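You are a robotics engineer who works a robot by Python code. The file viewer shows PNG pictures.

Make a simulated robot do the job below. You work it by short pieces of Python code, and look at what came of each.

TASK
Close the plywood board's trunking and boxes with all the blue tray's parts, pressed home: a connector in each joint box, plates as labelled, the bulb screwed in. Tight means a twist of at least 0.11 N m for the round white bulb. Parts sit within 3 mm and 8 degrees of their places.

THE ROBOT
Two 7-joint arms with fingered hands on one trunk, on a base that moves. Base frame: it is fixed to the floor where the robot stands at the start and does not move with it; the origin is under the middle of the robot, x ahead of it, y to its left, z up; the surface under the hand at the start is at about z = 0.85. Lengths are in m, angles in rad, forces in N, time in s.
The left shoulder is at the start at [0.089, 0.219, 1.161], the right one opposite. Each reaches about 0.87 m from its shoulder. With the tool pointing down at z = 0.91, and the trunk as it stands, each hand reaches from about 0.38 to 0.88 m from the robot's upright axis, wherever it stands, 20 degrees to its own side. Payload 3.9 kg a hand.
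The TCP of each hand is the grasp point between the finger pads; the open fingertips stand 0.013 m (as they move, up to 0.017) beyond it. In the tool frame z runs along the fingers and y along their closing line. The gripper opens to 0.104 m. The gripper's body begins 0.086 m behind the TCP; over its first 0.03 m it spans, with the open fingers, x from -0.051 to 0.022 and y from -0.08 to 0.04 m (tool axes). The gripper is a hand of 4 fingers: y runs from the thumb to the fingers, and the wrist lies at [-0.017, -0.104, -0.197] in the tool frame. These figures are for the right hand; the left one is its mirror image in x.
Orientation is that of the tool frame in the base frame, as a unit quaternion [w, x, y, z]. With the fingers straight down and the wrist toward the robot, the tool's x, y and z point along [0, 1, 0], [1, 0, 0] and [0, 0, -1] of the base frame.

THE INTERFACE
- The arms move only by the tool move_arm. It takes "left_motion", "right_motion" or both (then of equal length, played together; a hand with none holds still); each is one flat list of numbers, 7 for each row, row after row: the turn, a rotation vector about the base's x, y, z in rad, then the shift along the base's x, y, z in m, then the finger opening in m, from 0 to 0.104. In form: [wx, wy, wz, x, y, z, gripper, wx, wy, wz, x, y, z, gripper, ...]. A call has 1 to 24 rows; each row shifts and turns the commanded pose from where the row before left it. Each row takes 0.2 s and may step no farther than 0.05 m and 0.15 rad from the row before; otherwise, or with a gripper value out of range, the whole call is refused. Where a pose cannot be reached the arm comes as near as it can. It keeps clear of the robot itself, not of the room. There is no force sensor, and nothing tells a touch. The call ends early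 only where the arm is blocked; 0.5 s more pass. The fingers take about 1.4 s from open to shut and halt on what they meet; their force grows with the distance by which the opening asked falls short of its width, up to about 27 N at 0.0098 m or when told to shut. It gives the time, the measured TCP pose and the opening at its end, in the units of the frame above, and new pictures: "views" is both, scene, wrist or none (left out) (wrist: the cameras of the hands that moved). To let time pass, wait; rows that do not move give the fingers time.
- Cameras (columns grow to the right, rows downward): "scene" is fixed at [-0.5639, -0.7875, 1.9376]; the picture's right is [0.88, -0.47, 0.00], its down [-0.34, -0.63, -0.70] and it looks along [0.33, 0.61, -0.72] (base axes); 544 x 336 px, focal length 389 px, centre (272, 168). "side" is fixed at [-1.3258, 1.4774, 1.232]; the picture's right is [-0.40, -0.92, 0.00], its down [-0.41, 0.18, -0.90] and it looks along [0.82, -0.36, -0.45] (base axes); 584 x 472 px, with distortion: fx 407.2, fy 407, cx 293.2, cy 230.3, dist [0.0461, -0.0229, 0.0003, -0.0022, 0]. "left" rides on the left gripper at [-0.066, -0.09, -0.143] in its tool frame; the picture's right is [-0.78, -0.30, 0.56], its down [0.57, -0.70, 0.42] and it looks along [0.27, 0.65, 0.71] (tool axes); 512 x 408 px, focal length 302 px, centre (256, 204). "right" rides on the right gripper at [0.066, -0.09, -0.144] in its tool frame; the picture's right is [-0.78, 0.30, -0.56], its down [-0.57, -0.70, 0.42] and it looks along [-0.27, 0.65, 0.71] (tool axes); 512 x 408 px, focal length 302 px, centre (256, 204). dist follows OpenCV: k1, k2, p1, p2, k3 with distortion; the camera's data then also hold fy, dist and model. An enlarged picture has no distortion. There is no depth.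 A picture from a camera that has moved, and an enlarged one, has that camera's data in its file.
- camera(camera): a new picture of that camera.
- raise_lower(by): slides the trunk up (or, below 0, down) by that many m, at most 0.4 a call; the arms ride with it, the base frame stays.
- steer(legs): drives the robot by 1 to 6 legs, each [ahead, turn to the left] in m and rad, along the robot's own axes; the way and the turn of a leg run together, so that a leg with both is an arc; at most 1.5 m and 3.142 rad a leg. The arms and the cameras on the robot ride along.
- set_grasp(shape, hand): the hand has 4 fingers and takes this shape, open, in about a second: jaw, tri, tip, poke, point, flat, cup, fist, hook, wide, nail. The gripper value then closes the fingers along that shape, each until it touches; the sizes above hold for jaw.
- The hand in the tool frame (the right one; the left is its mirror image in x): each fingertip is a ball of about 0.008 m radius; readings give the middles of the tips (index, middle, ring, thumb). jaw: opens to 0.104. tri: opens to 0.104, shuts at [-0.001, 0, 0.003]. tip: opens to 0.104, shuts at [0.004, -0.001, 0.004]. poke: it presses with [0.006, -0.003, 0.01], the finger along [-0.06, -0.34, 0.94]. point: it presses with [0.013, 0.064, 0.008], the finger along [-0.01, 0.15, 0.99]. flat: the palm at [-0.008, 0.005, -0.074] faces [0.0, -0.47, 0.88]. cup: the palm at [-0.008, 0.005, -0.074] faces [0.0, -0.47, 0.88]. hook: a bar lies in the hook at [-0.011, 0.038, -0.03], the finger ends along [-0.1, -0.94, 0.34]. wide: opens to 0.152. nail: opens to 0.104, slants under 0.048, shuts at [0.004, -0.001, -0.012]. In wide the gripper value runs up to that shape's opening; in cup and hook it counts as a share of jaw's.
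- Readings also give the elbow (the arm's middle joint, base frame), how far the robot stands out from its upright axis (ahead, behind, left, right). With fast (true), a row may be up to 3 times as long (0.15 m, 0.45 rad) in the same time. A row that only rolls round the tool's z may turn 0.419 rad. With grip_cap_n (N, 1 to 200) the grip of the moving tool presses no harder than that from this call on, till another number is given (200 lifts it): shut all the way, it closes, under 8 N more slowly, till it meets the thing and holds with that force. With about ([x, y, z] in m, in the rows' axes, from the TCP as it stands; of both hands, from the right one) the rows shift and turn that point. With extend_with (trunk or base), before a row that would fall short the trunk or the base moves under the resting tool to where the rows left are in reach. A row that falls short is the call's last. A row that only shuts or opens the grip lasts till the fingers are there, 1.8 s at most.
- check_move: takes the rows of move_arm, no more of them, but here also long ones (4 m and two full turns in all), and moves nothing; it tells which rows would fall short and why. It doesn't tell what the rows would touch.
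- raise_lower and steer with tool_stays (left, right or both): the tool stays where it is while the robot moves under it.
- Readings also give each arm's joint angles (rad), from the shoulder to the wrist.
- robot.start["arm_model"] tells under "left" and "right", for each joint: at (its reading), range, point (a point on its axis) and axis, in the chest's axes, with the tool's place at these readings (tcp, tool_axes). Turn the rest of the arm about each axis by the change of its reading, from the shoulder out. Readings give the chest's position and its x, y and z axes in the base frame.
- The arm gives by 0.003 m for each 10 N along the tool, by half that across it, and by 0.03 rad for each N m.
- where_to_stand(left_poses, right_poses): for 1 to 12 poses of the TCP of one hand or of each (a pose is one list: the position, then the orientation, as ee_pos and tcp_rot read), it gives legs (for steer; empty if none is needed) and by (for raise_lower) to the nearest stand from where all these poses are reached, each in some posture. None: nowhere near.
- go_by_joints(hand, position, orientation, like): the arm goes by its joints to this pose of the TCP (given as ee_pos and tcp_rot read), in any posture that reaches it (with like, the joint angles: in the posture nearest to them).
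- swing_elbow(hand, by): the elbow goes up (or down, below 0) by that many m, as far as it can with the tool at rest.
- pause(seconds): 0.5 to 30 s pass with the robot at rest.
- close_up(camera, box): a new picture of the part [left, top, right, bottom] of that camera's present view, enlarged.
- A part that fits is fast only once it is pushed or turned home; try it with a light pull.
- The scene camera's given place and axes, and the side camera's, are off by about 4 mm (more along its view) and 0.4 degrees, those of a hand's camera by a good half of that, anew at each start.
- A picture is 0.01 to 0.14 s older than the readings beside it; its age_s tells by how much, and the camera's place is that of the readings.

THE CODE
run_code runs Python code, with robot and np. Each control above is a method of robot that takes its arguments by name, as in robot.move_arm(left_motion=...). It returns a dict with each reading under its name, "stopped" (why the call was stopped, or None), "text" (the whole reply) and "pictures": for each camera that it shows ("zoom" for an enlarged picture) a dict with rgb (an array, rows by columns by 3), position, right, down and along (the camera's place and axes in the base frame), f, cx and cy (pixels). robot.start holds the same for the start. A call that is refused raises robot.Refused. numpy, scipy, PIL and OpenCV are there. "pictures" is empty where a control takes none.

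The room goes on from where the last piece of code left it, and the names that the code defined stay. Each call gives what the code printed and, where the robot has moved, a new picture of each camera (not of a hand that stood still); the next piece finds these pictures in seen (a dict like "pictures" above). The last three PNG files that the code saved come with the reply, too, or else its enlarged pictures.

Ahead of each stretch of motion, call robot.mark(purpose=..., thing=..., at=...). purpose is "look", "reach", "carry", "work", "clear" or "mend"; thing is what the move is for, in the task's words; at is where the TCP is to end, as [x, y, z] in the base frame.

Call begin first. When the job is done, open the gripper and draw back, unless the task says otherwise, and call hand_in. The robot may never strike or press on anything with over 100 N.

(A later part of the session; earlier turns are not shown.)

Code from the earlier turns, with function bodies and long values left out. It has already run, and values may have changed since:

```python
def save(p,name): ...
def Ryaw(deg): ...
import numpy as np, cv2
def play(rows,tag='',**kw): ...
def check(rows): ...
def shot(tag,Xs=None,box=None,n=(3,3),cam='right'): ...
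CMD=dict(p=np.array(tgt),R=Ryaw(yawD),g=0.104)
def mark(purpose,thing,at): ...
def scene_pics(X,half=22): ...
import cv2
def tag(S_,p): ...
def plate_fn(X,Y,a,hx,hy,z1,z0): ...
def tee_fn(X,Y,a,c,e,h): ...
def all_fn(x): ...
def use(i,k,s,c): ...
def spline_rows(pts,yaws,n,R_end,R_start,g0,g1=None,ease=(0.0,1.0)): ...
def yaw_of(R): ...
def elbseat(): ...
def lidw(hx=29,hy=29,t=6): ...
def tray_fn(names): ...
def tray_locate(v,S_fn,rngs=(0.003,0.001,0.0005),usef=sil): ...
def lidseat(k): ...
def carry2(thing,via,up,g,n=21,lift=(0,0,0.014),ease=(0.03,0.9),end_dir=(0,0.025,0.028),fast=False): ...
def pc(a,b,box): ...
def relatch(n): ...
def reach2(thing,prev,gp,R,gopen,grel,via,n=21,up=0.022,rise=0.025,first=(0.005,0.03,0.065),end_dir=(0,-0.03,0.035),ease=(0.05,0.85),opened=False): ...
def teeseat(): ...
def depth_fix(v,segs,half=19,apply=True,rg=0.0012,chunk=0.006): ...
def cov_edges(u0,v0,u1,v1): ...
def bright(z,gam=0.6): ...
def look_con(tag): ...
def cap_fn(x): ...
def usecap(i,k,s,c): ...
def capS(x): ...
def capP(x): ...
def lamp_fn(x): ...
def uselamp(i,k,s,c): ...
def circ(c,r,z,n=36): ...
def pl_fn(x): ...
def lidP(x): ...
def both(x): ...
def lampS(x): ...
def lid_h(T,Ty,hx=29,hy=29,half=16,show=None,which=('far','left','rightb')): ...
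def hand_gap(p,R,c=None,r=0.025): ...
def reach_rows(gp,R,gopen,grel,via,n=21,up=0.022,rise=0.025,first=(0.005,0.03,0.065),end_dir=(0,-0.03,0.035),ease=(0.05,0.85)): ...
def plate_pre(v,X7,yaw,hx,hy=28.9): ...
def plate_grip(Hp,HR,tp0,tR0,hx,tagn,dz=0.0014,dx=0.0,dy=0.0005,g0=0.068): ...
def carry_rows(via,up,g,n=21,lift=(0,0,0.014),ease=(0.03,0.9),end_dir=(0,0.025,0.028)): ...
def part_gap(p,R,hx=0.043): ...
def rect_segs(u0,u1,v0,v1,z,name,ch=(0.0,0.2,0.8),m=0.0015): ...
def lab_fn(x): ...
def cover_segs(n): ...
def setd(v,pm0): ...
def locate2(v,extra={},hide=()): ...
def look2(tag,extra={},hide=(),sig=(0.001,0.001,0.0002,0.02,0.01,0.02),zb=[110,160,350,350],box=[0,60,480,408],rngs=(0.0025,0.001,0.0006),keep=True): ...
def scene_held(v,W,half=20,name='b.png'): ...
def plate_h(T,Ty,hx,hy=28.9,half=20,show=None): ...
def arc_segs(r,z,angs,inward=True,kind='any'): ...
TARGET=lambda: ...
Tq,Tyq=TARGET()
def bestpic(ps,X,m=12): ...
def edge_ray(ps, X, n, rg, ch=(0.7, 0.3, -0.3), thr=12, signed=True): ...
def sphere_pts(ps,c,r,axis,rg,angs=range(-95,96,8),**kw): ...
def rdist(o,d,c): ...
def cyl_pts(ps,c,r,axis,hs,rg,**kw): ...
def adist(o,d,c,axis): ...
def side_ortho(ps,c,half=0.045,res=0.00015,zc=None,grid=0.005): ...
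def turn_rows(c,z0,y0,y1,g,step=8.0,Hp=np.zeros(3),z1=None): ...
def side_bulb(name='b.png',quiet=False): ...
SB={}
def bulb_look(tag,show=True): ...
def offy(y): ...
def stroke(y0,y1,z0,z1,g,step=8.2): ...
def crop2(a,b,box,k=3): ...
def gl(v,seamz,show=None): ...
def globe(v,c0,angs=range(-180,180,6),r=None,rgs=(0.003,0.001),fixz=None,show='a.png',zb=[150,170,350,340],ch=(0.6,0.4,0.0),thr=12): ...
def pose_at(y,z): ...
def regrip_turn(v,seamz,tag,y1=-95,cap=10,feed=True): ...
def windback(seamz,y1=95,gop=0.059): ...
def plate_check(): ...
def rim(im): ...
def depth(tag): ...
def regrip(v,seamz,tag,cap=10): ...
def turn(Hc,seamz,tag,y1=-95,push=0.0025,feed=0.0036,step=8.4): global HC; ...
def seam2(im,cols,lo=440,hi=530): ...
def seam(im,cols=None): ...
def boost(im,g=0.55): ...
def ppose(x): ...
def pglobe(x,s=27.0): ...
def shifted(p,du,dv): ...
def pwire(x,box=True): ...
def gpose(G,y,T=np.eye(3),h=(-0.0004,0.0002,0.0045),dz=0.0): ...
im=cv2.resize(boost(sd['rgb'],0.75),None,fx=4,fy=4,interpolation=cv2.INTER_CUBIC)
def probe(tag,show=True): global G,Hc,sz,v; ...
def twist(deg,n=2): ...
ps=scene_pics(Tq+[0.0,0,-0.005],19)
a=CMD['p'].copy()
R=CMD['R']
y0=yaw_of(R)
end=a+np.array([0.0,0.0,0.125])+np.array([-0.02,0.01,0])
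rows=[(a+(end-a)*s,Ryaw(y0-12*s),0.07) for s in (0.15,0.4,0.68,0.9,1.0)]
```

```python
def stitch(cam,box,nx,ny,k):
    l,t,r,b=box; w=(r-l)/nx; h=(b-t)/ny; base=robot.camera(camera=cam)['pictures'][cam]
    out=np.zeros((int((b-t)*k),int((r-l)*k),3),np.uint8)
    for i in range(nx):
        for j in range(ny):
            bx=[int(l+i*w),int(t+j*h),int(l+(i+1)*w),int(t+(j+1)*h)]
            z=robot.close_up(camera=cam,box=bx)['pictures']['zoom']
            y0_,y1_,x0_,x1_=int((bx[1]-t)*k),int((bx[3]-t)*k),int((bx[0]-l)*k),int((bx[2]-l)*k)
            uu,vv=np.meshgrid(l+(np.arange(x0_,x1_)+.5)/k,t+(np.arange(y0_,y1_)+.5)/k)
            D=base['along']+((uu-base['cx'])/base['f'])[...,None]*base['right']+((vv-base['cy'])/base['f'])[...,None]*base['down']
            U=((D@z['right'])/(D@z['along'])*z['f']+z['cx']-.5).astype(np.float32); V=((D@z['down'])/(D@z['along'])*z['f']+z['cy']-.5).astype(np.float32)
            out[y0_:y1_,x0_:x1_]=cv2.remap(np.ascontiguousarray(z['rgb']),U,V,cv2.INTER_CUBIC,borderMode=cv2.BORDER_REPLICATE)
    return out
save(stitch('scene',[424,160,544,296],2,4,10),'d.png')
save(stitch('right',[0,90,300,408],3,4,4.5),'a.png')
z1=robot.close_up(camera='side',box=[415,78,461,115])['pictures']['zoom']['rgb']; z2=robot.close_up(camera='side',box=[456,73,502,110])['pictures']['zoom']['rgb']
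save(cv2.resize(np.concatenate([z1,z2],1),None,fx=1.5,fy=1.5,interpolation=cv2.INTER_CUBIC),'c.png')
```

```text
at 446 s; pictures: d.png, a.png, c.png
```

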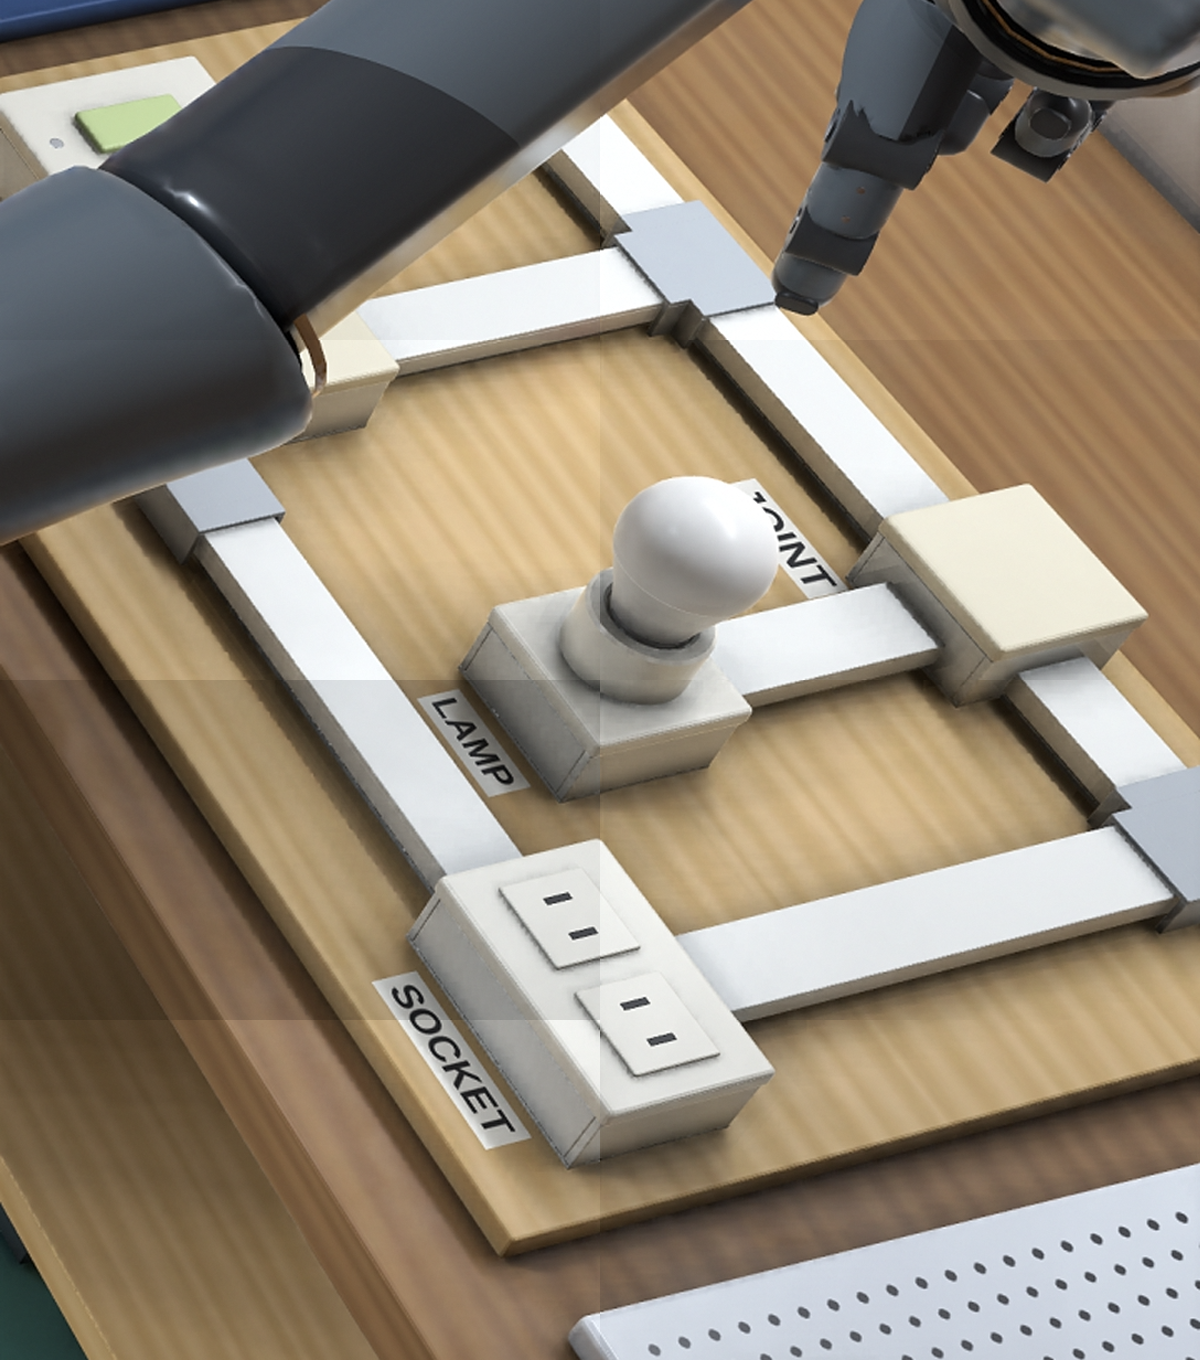

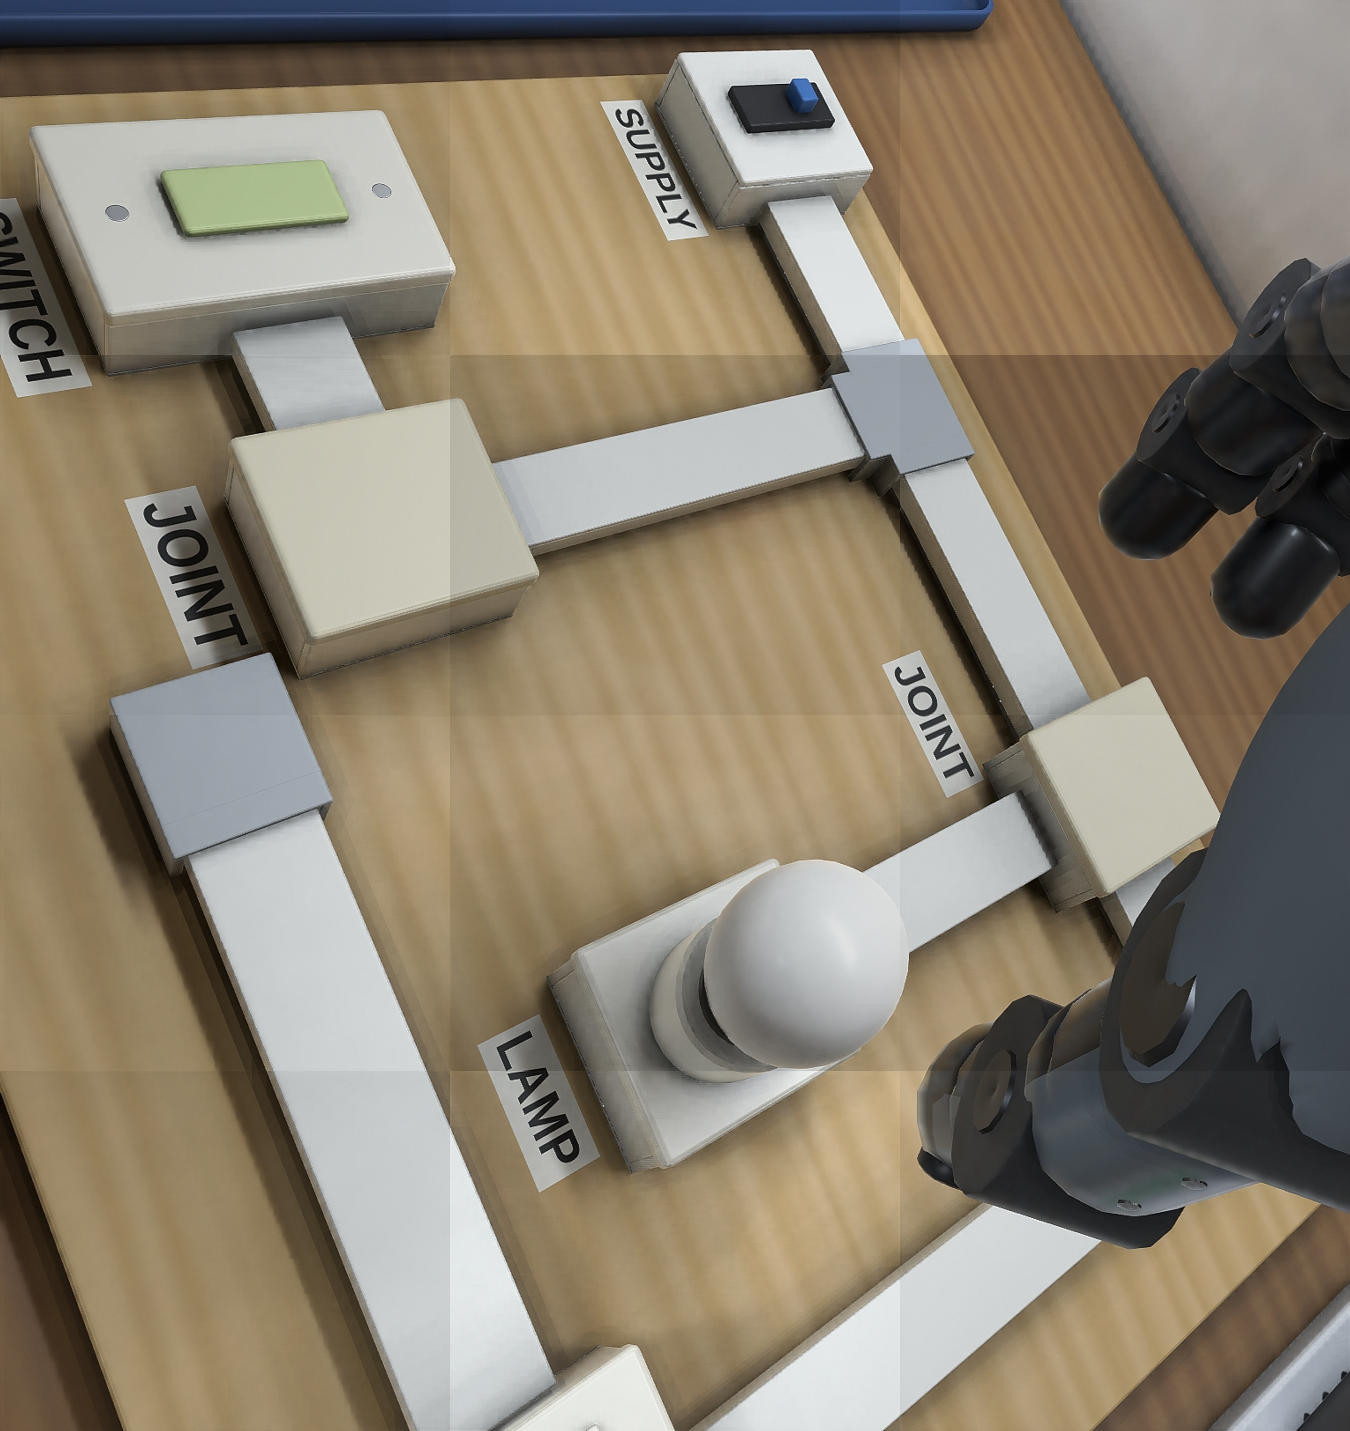

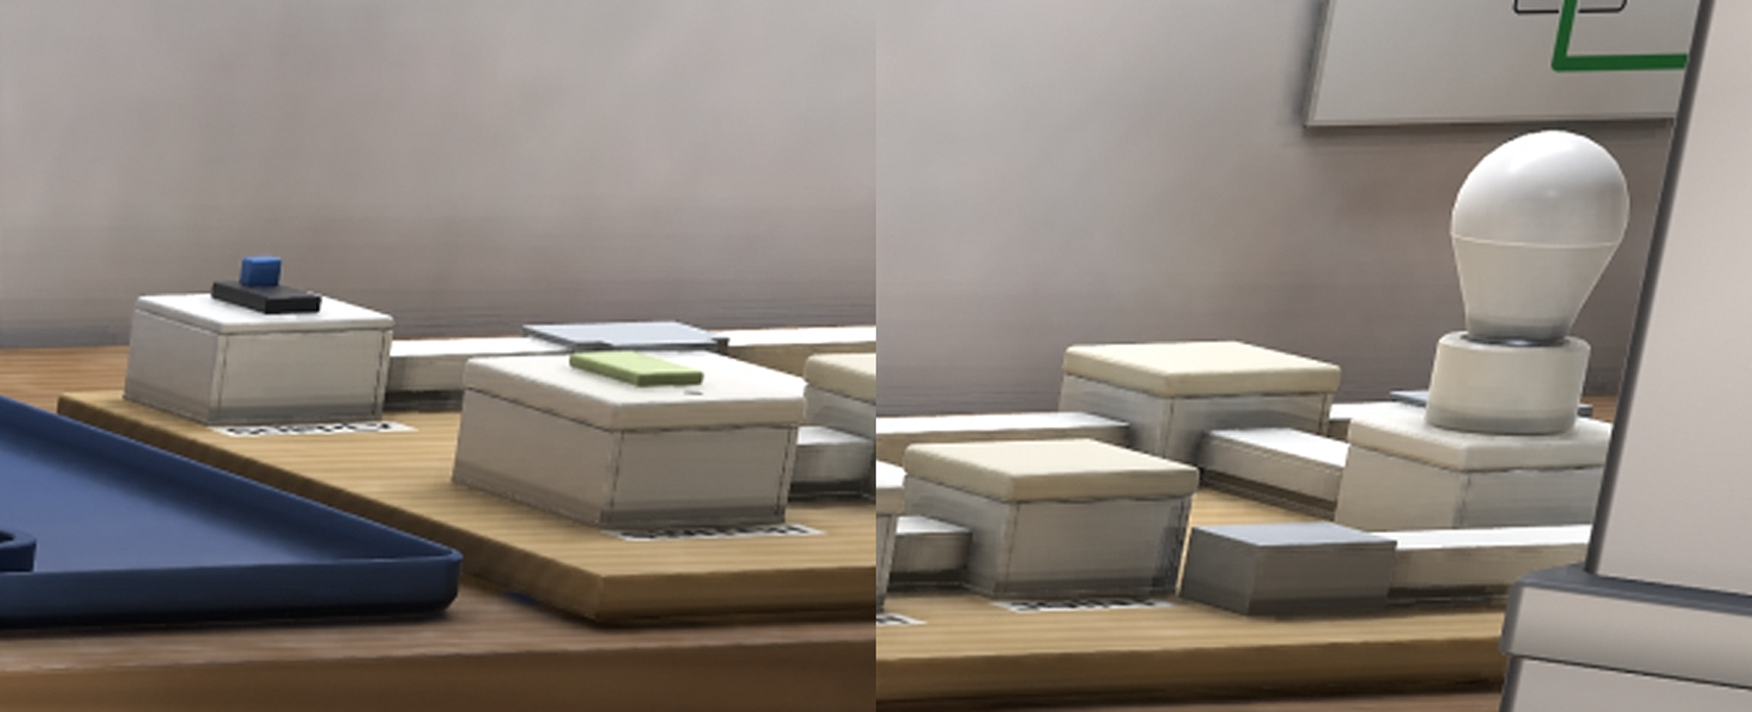

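```python
z1=robot.close_up(camera='side',box=[430,100,454,119])['pictures']['zoom']
sc=stitch('scene',[368,84,512,196],2,3,6)
wr=stitch('right',[0,0,240,130],2,2,3.6)
im=np.zeros((672+468,864+584,3),np.uint8); im[:672,:864]=sc; im[672:672+wr.shape[0],:wr.shape[1]]=wr; im[:472,864:]=boost(z1['rgb'],0.7); save(im,'a.png')
s0=robot.start['pictures']; n1=robot.camera(camera='scene')['pictures']['scene']['rgb']; n2=robot.camera(camera='side')['pictures']['side']['rgb']
save(cv2.resize(np.concatenate([s0['scene']['rgb'],n1],0),None,fx=2,fy=2,interpolation=cv2.INTER_CUBIC),'d.png')
save(cv2.resize(np.concatenate([s0['side']['rgb'],n2],1),None,fx=1.5,fy=1.5,interpolation=cv2.INTER_CUBIC),'c.png')
```

```text
Traceback (most recent call last):
  File "code320", line 4, in <module>
    im=np.zeros((672+468,864+584,3),np.uint8); im[:672,:864]=sc; im[672:672+wr.shape[0],:wr.shape[1]]=wr; im[:472,864:]=boost(z1['rgb'],0.7); save(im,'a.png')
                                                                                                          ~~^^^^^^^^^^^
ValueError: could not broadcast input array from shape (475,584,3) into shape (472,584,3)
at 446 s; pictures: 4313_zoom.png, 4314_zoom.png, 4315_zoom.png
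```

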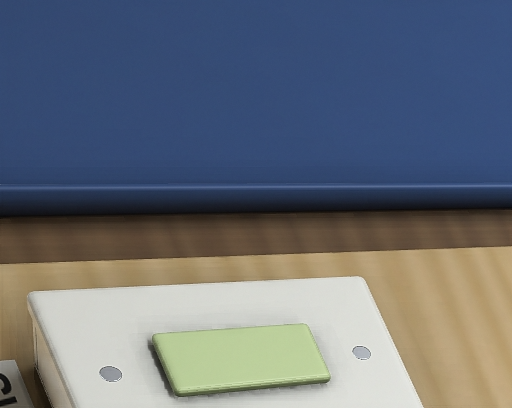

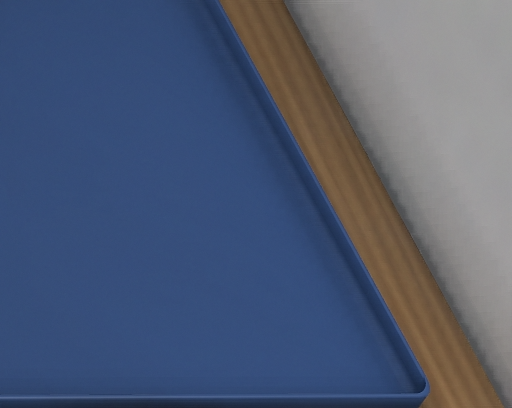

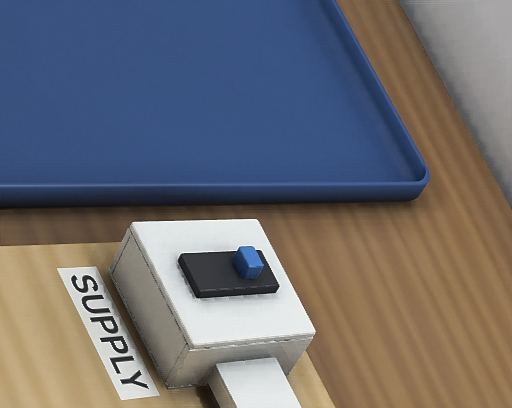

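```python
im=np.zeros((672+468,864+584,3),np.uint8); im[:672,:864]=sc; im[672:672+wr.shape[0],:wr.shape[1]]=wr; q=boost(z1['rgb'],0.7); im[:q.shape[0],864:]=q; save(im,'a.png')
s0=robot.start['pictures']; n1=robot.camera(camera='scene')['pictures']['scene']['rgb']; n2=robot.camera(camera='side')['pictures']['side']['rgb']
save(cv2.resize(np.concatenate([s0['scene']['rgb'],n1],0),None,fx=2,fy=2,interpolation=cv2.INTER_CUBIC),'d.png')
save(cv2.resize(np.concatenate([s0['side']['rgb'],n2],1),None,fx=1.5,fy=1.5,interpolation=cv2.INTER_CUBIC),'c.png')
```

```text
at 446 s; pictures: a.png, d.png, c.png
```

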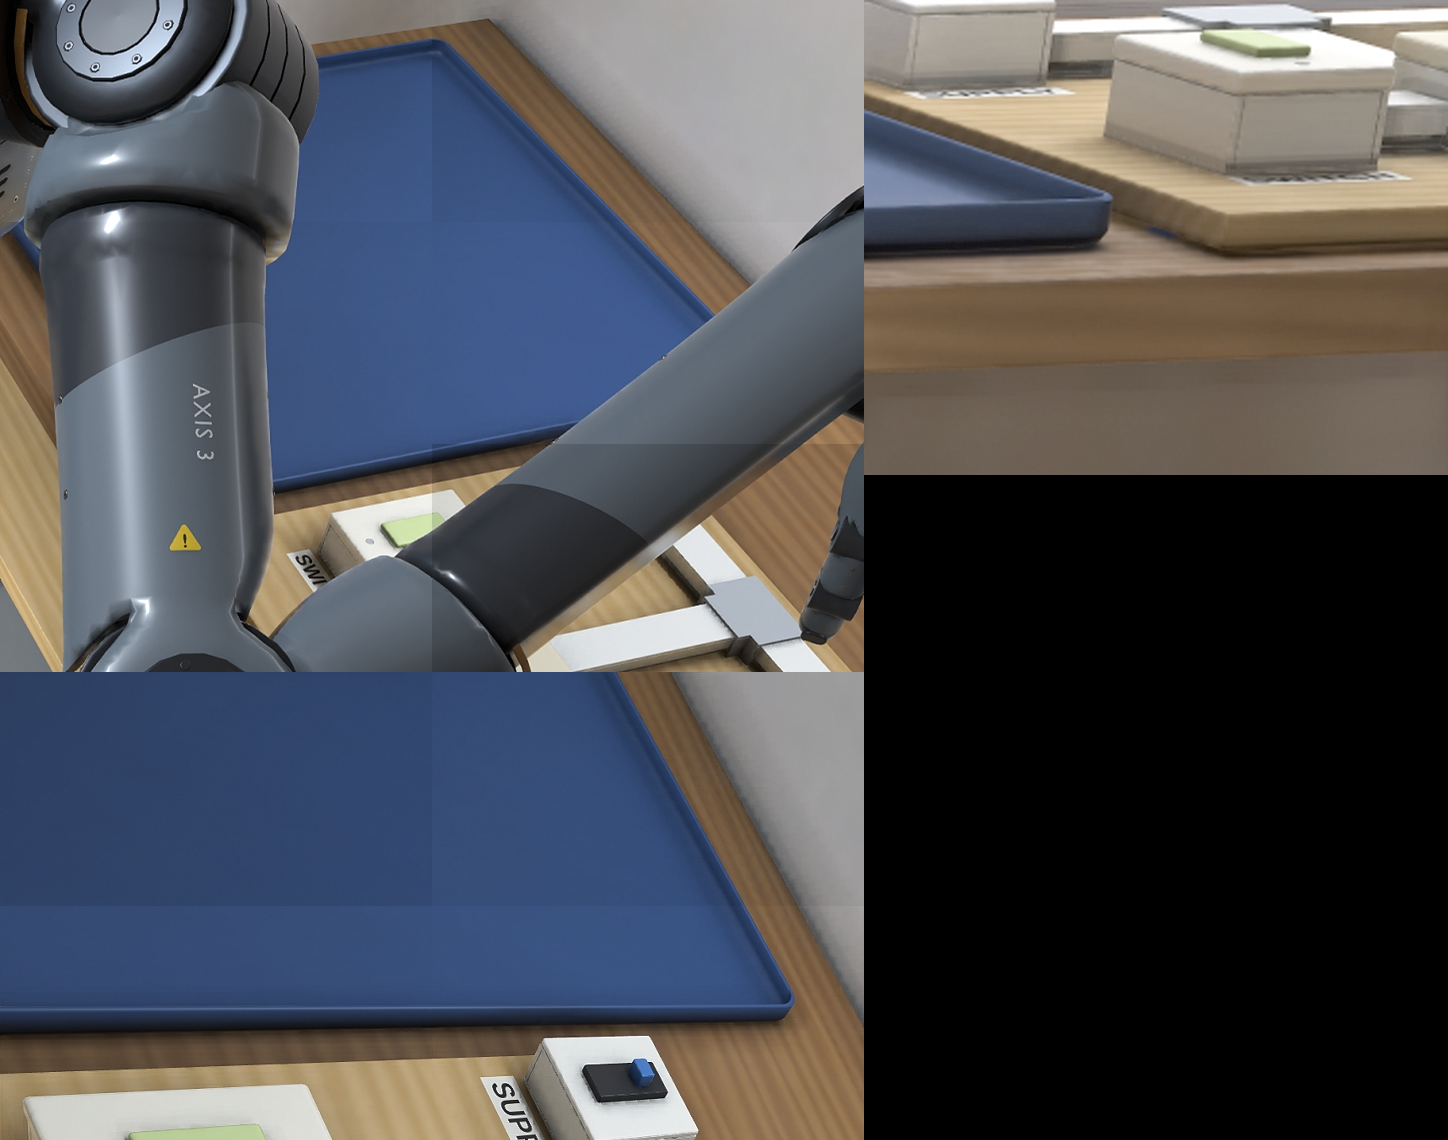

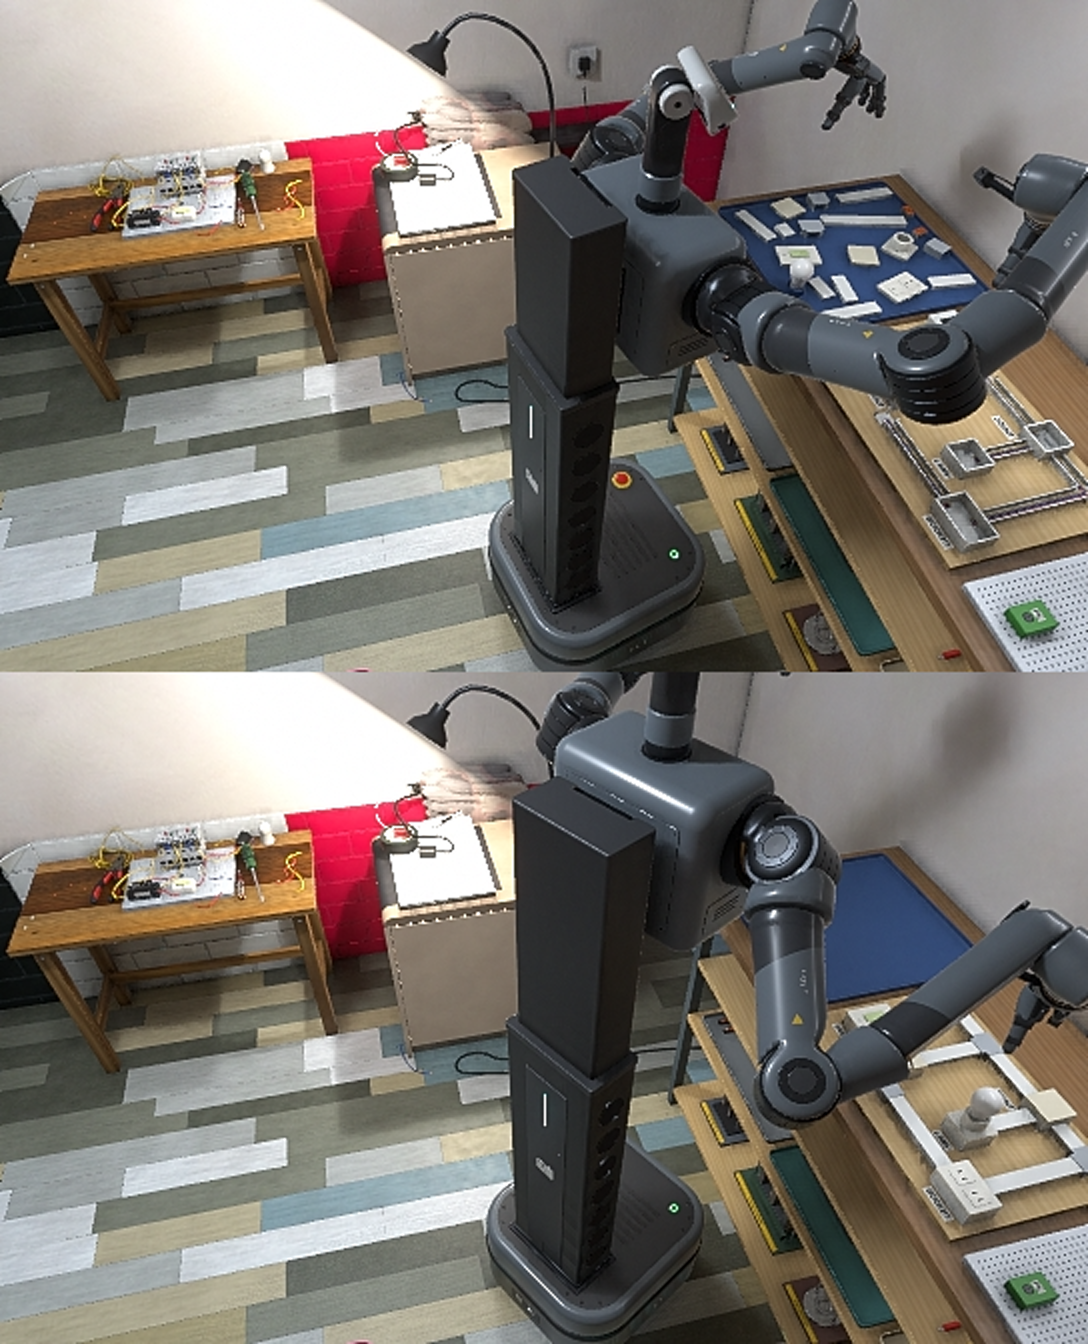

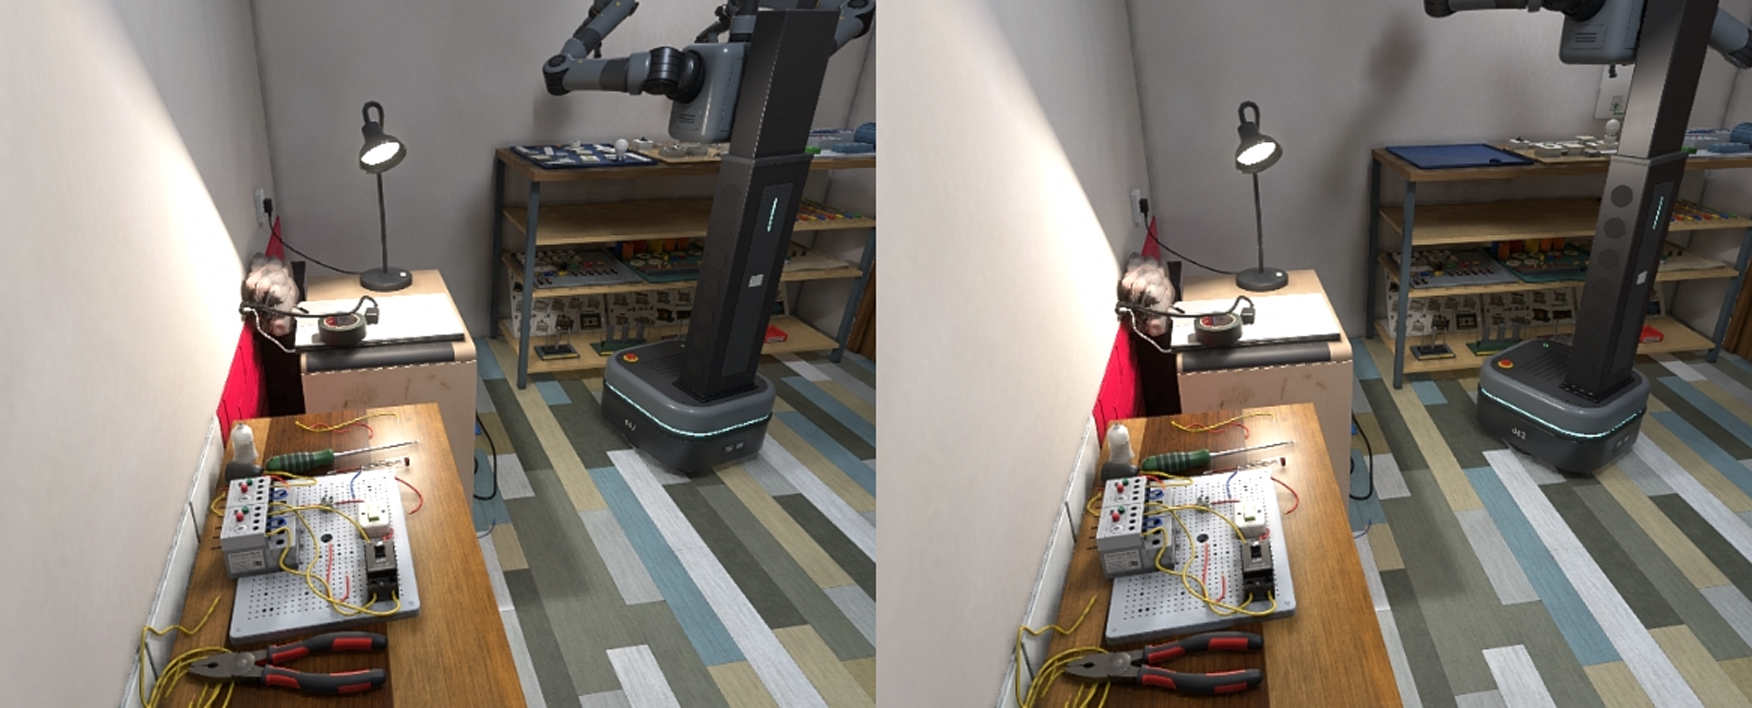

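Request:
hand_in()

```text
Handed in.
```

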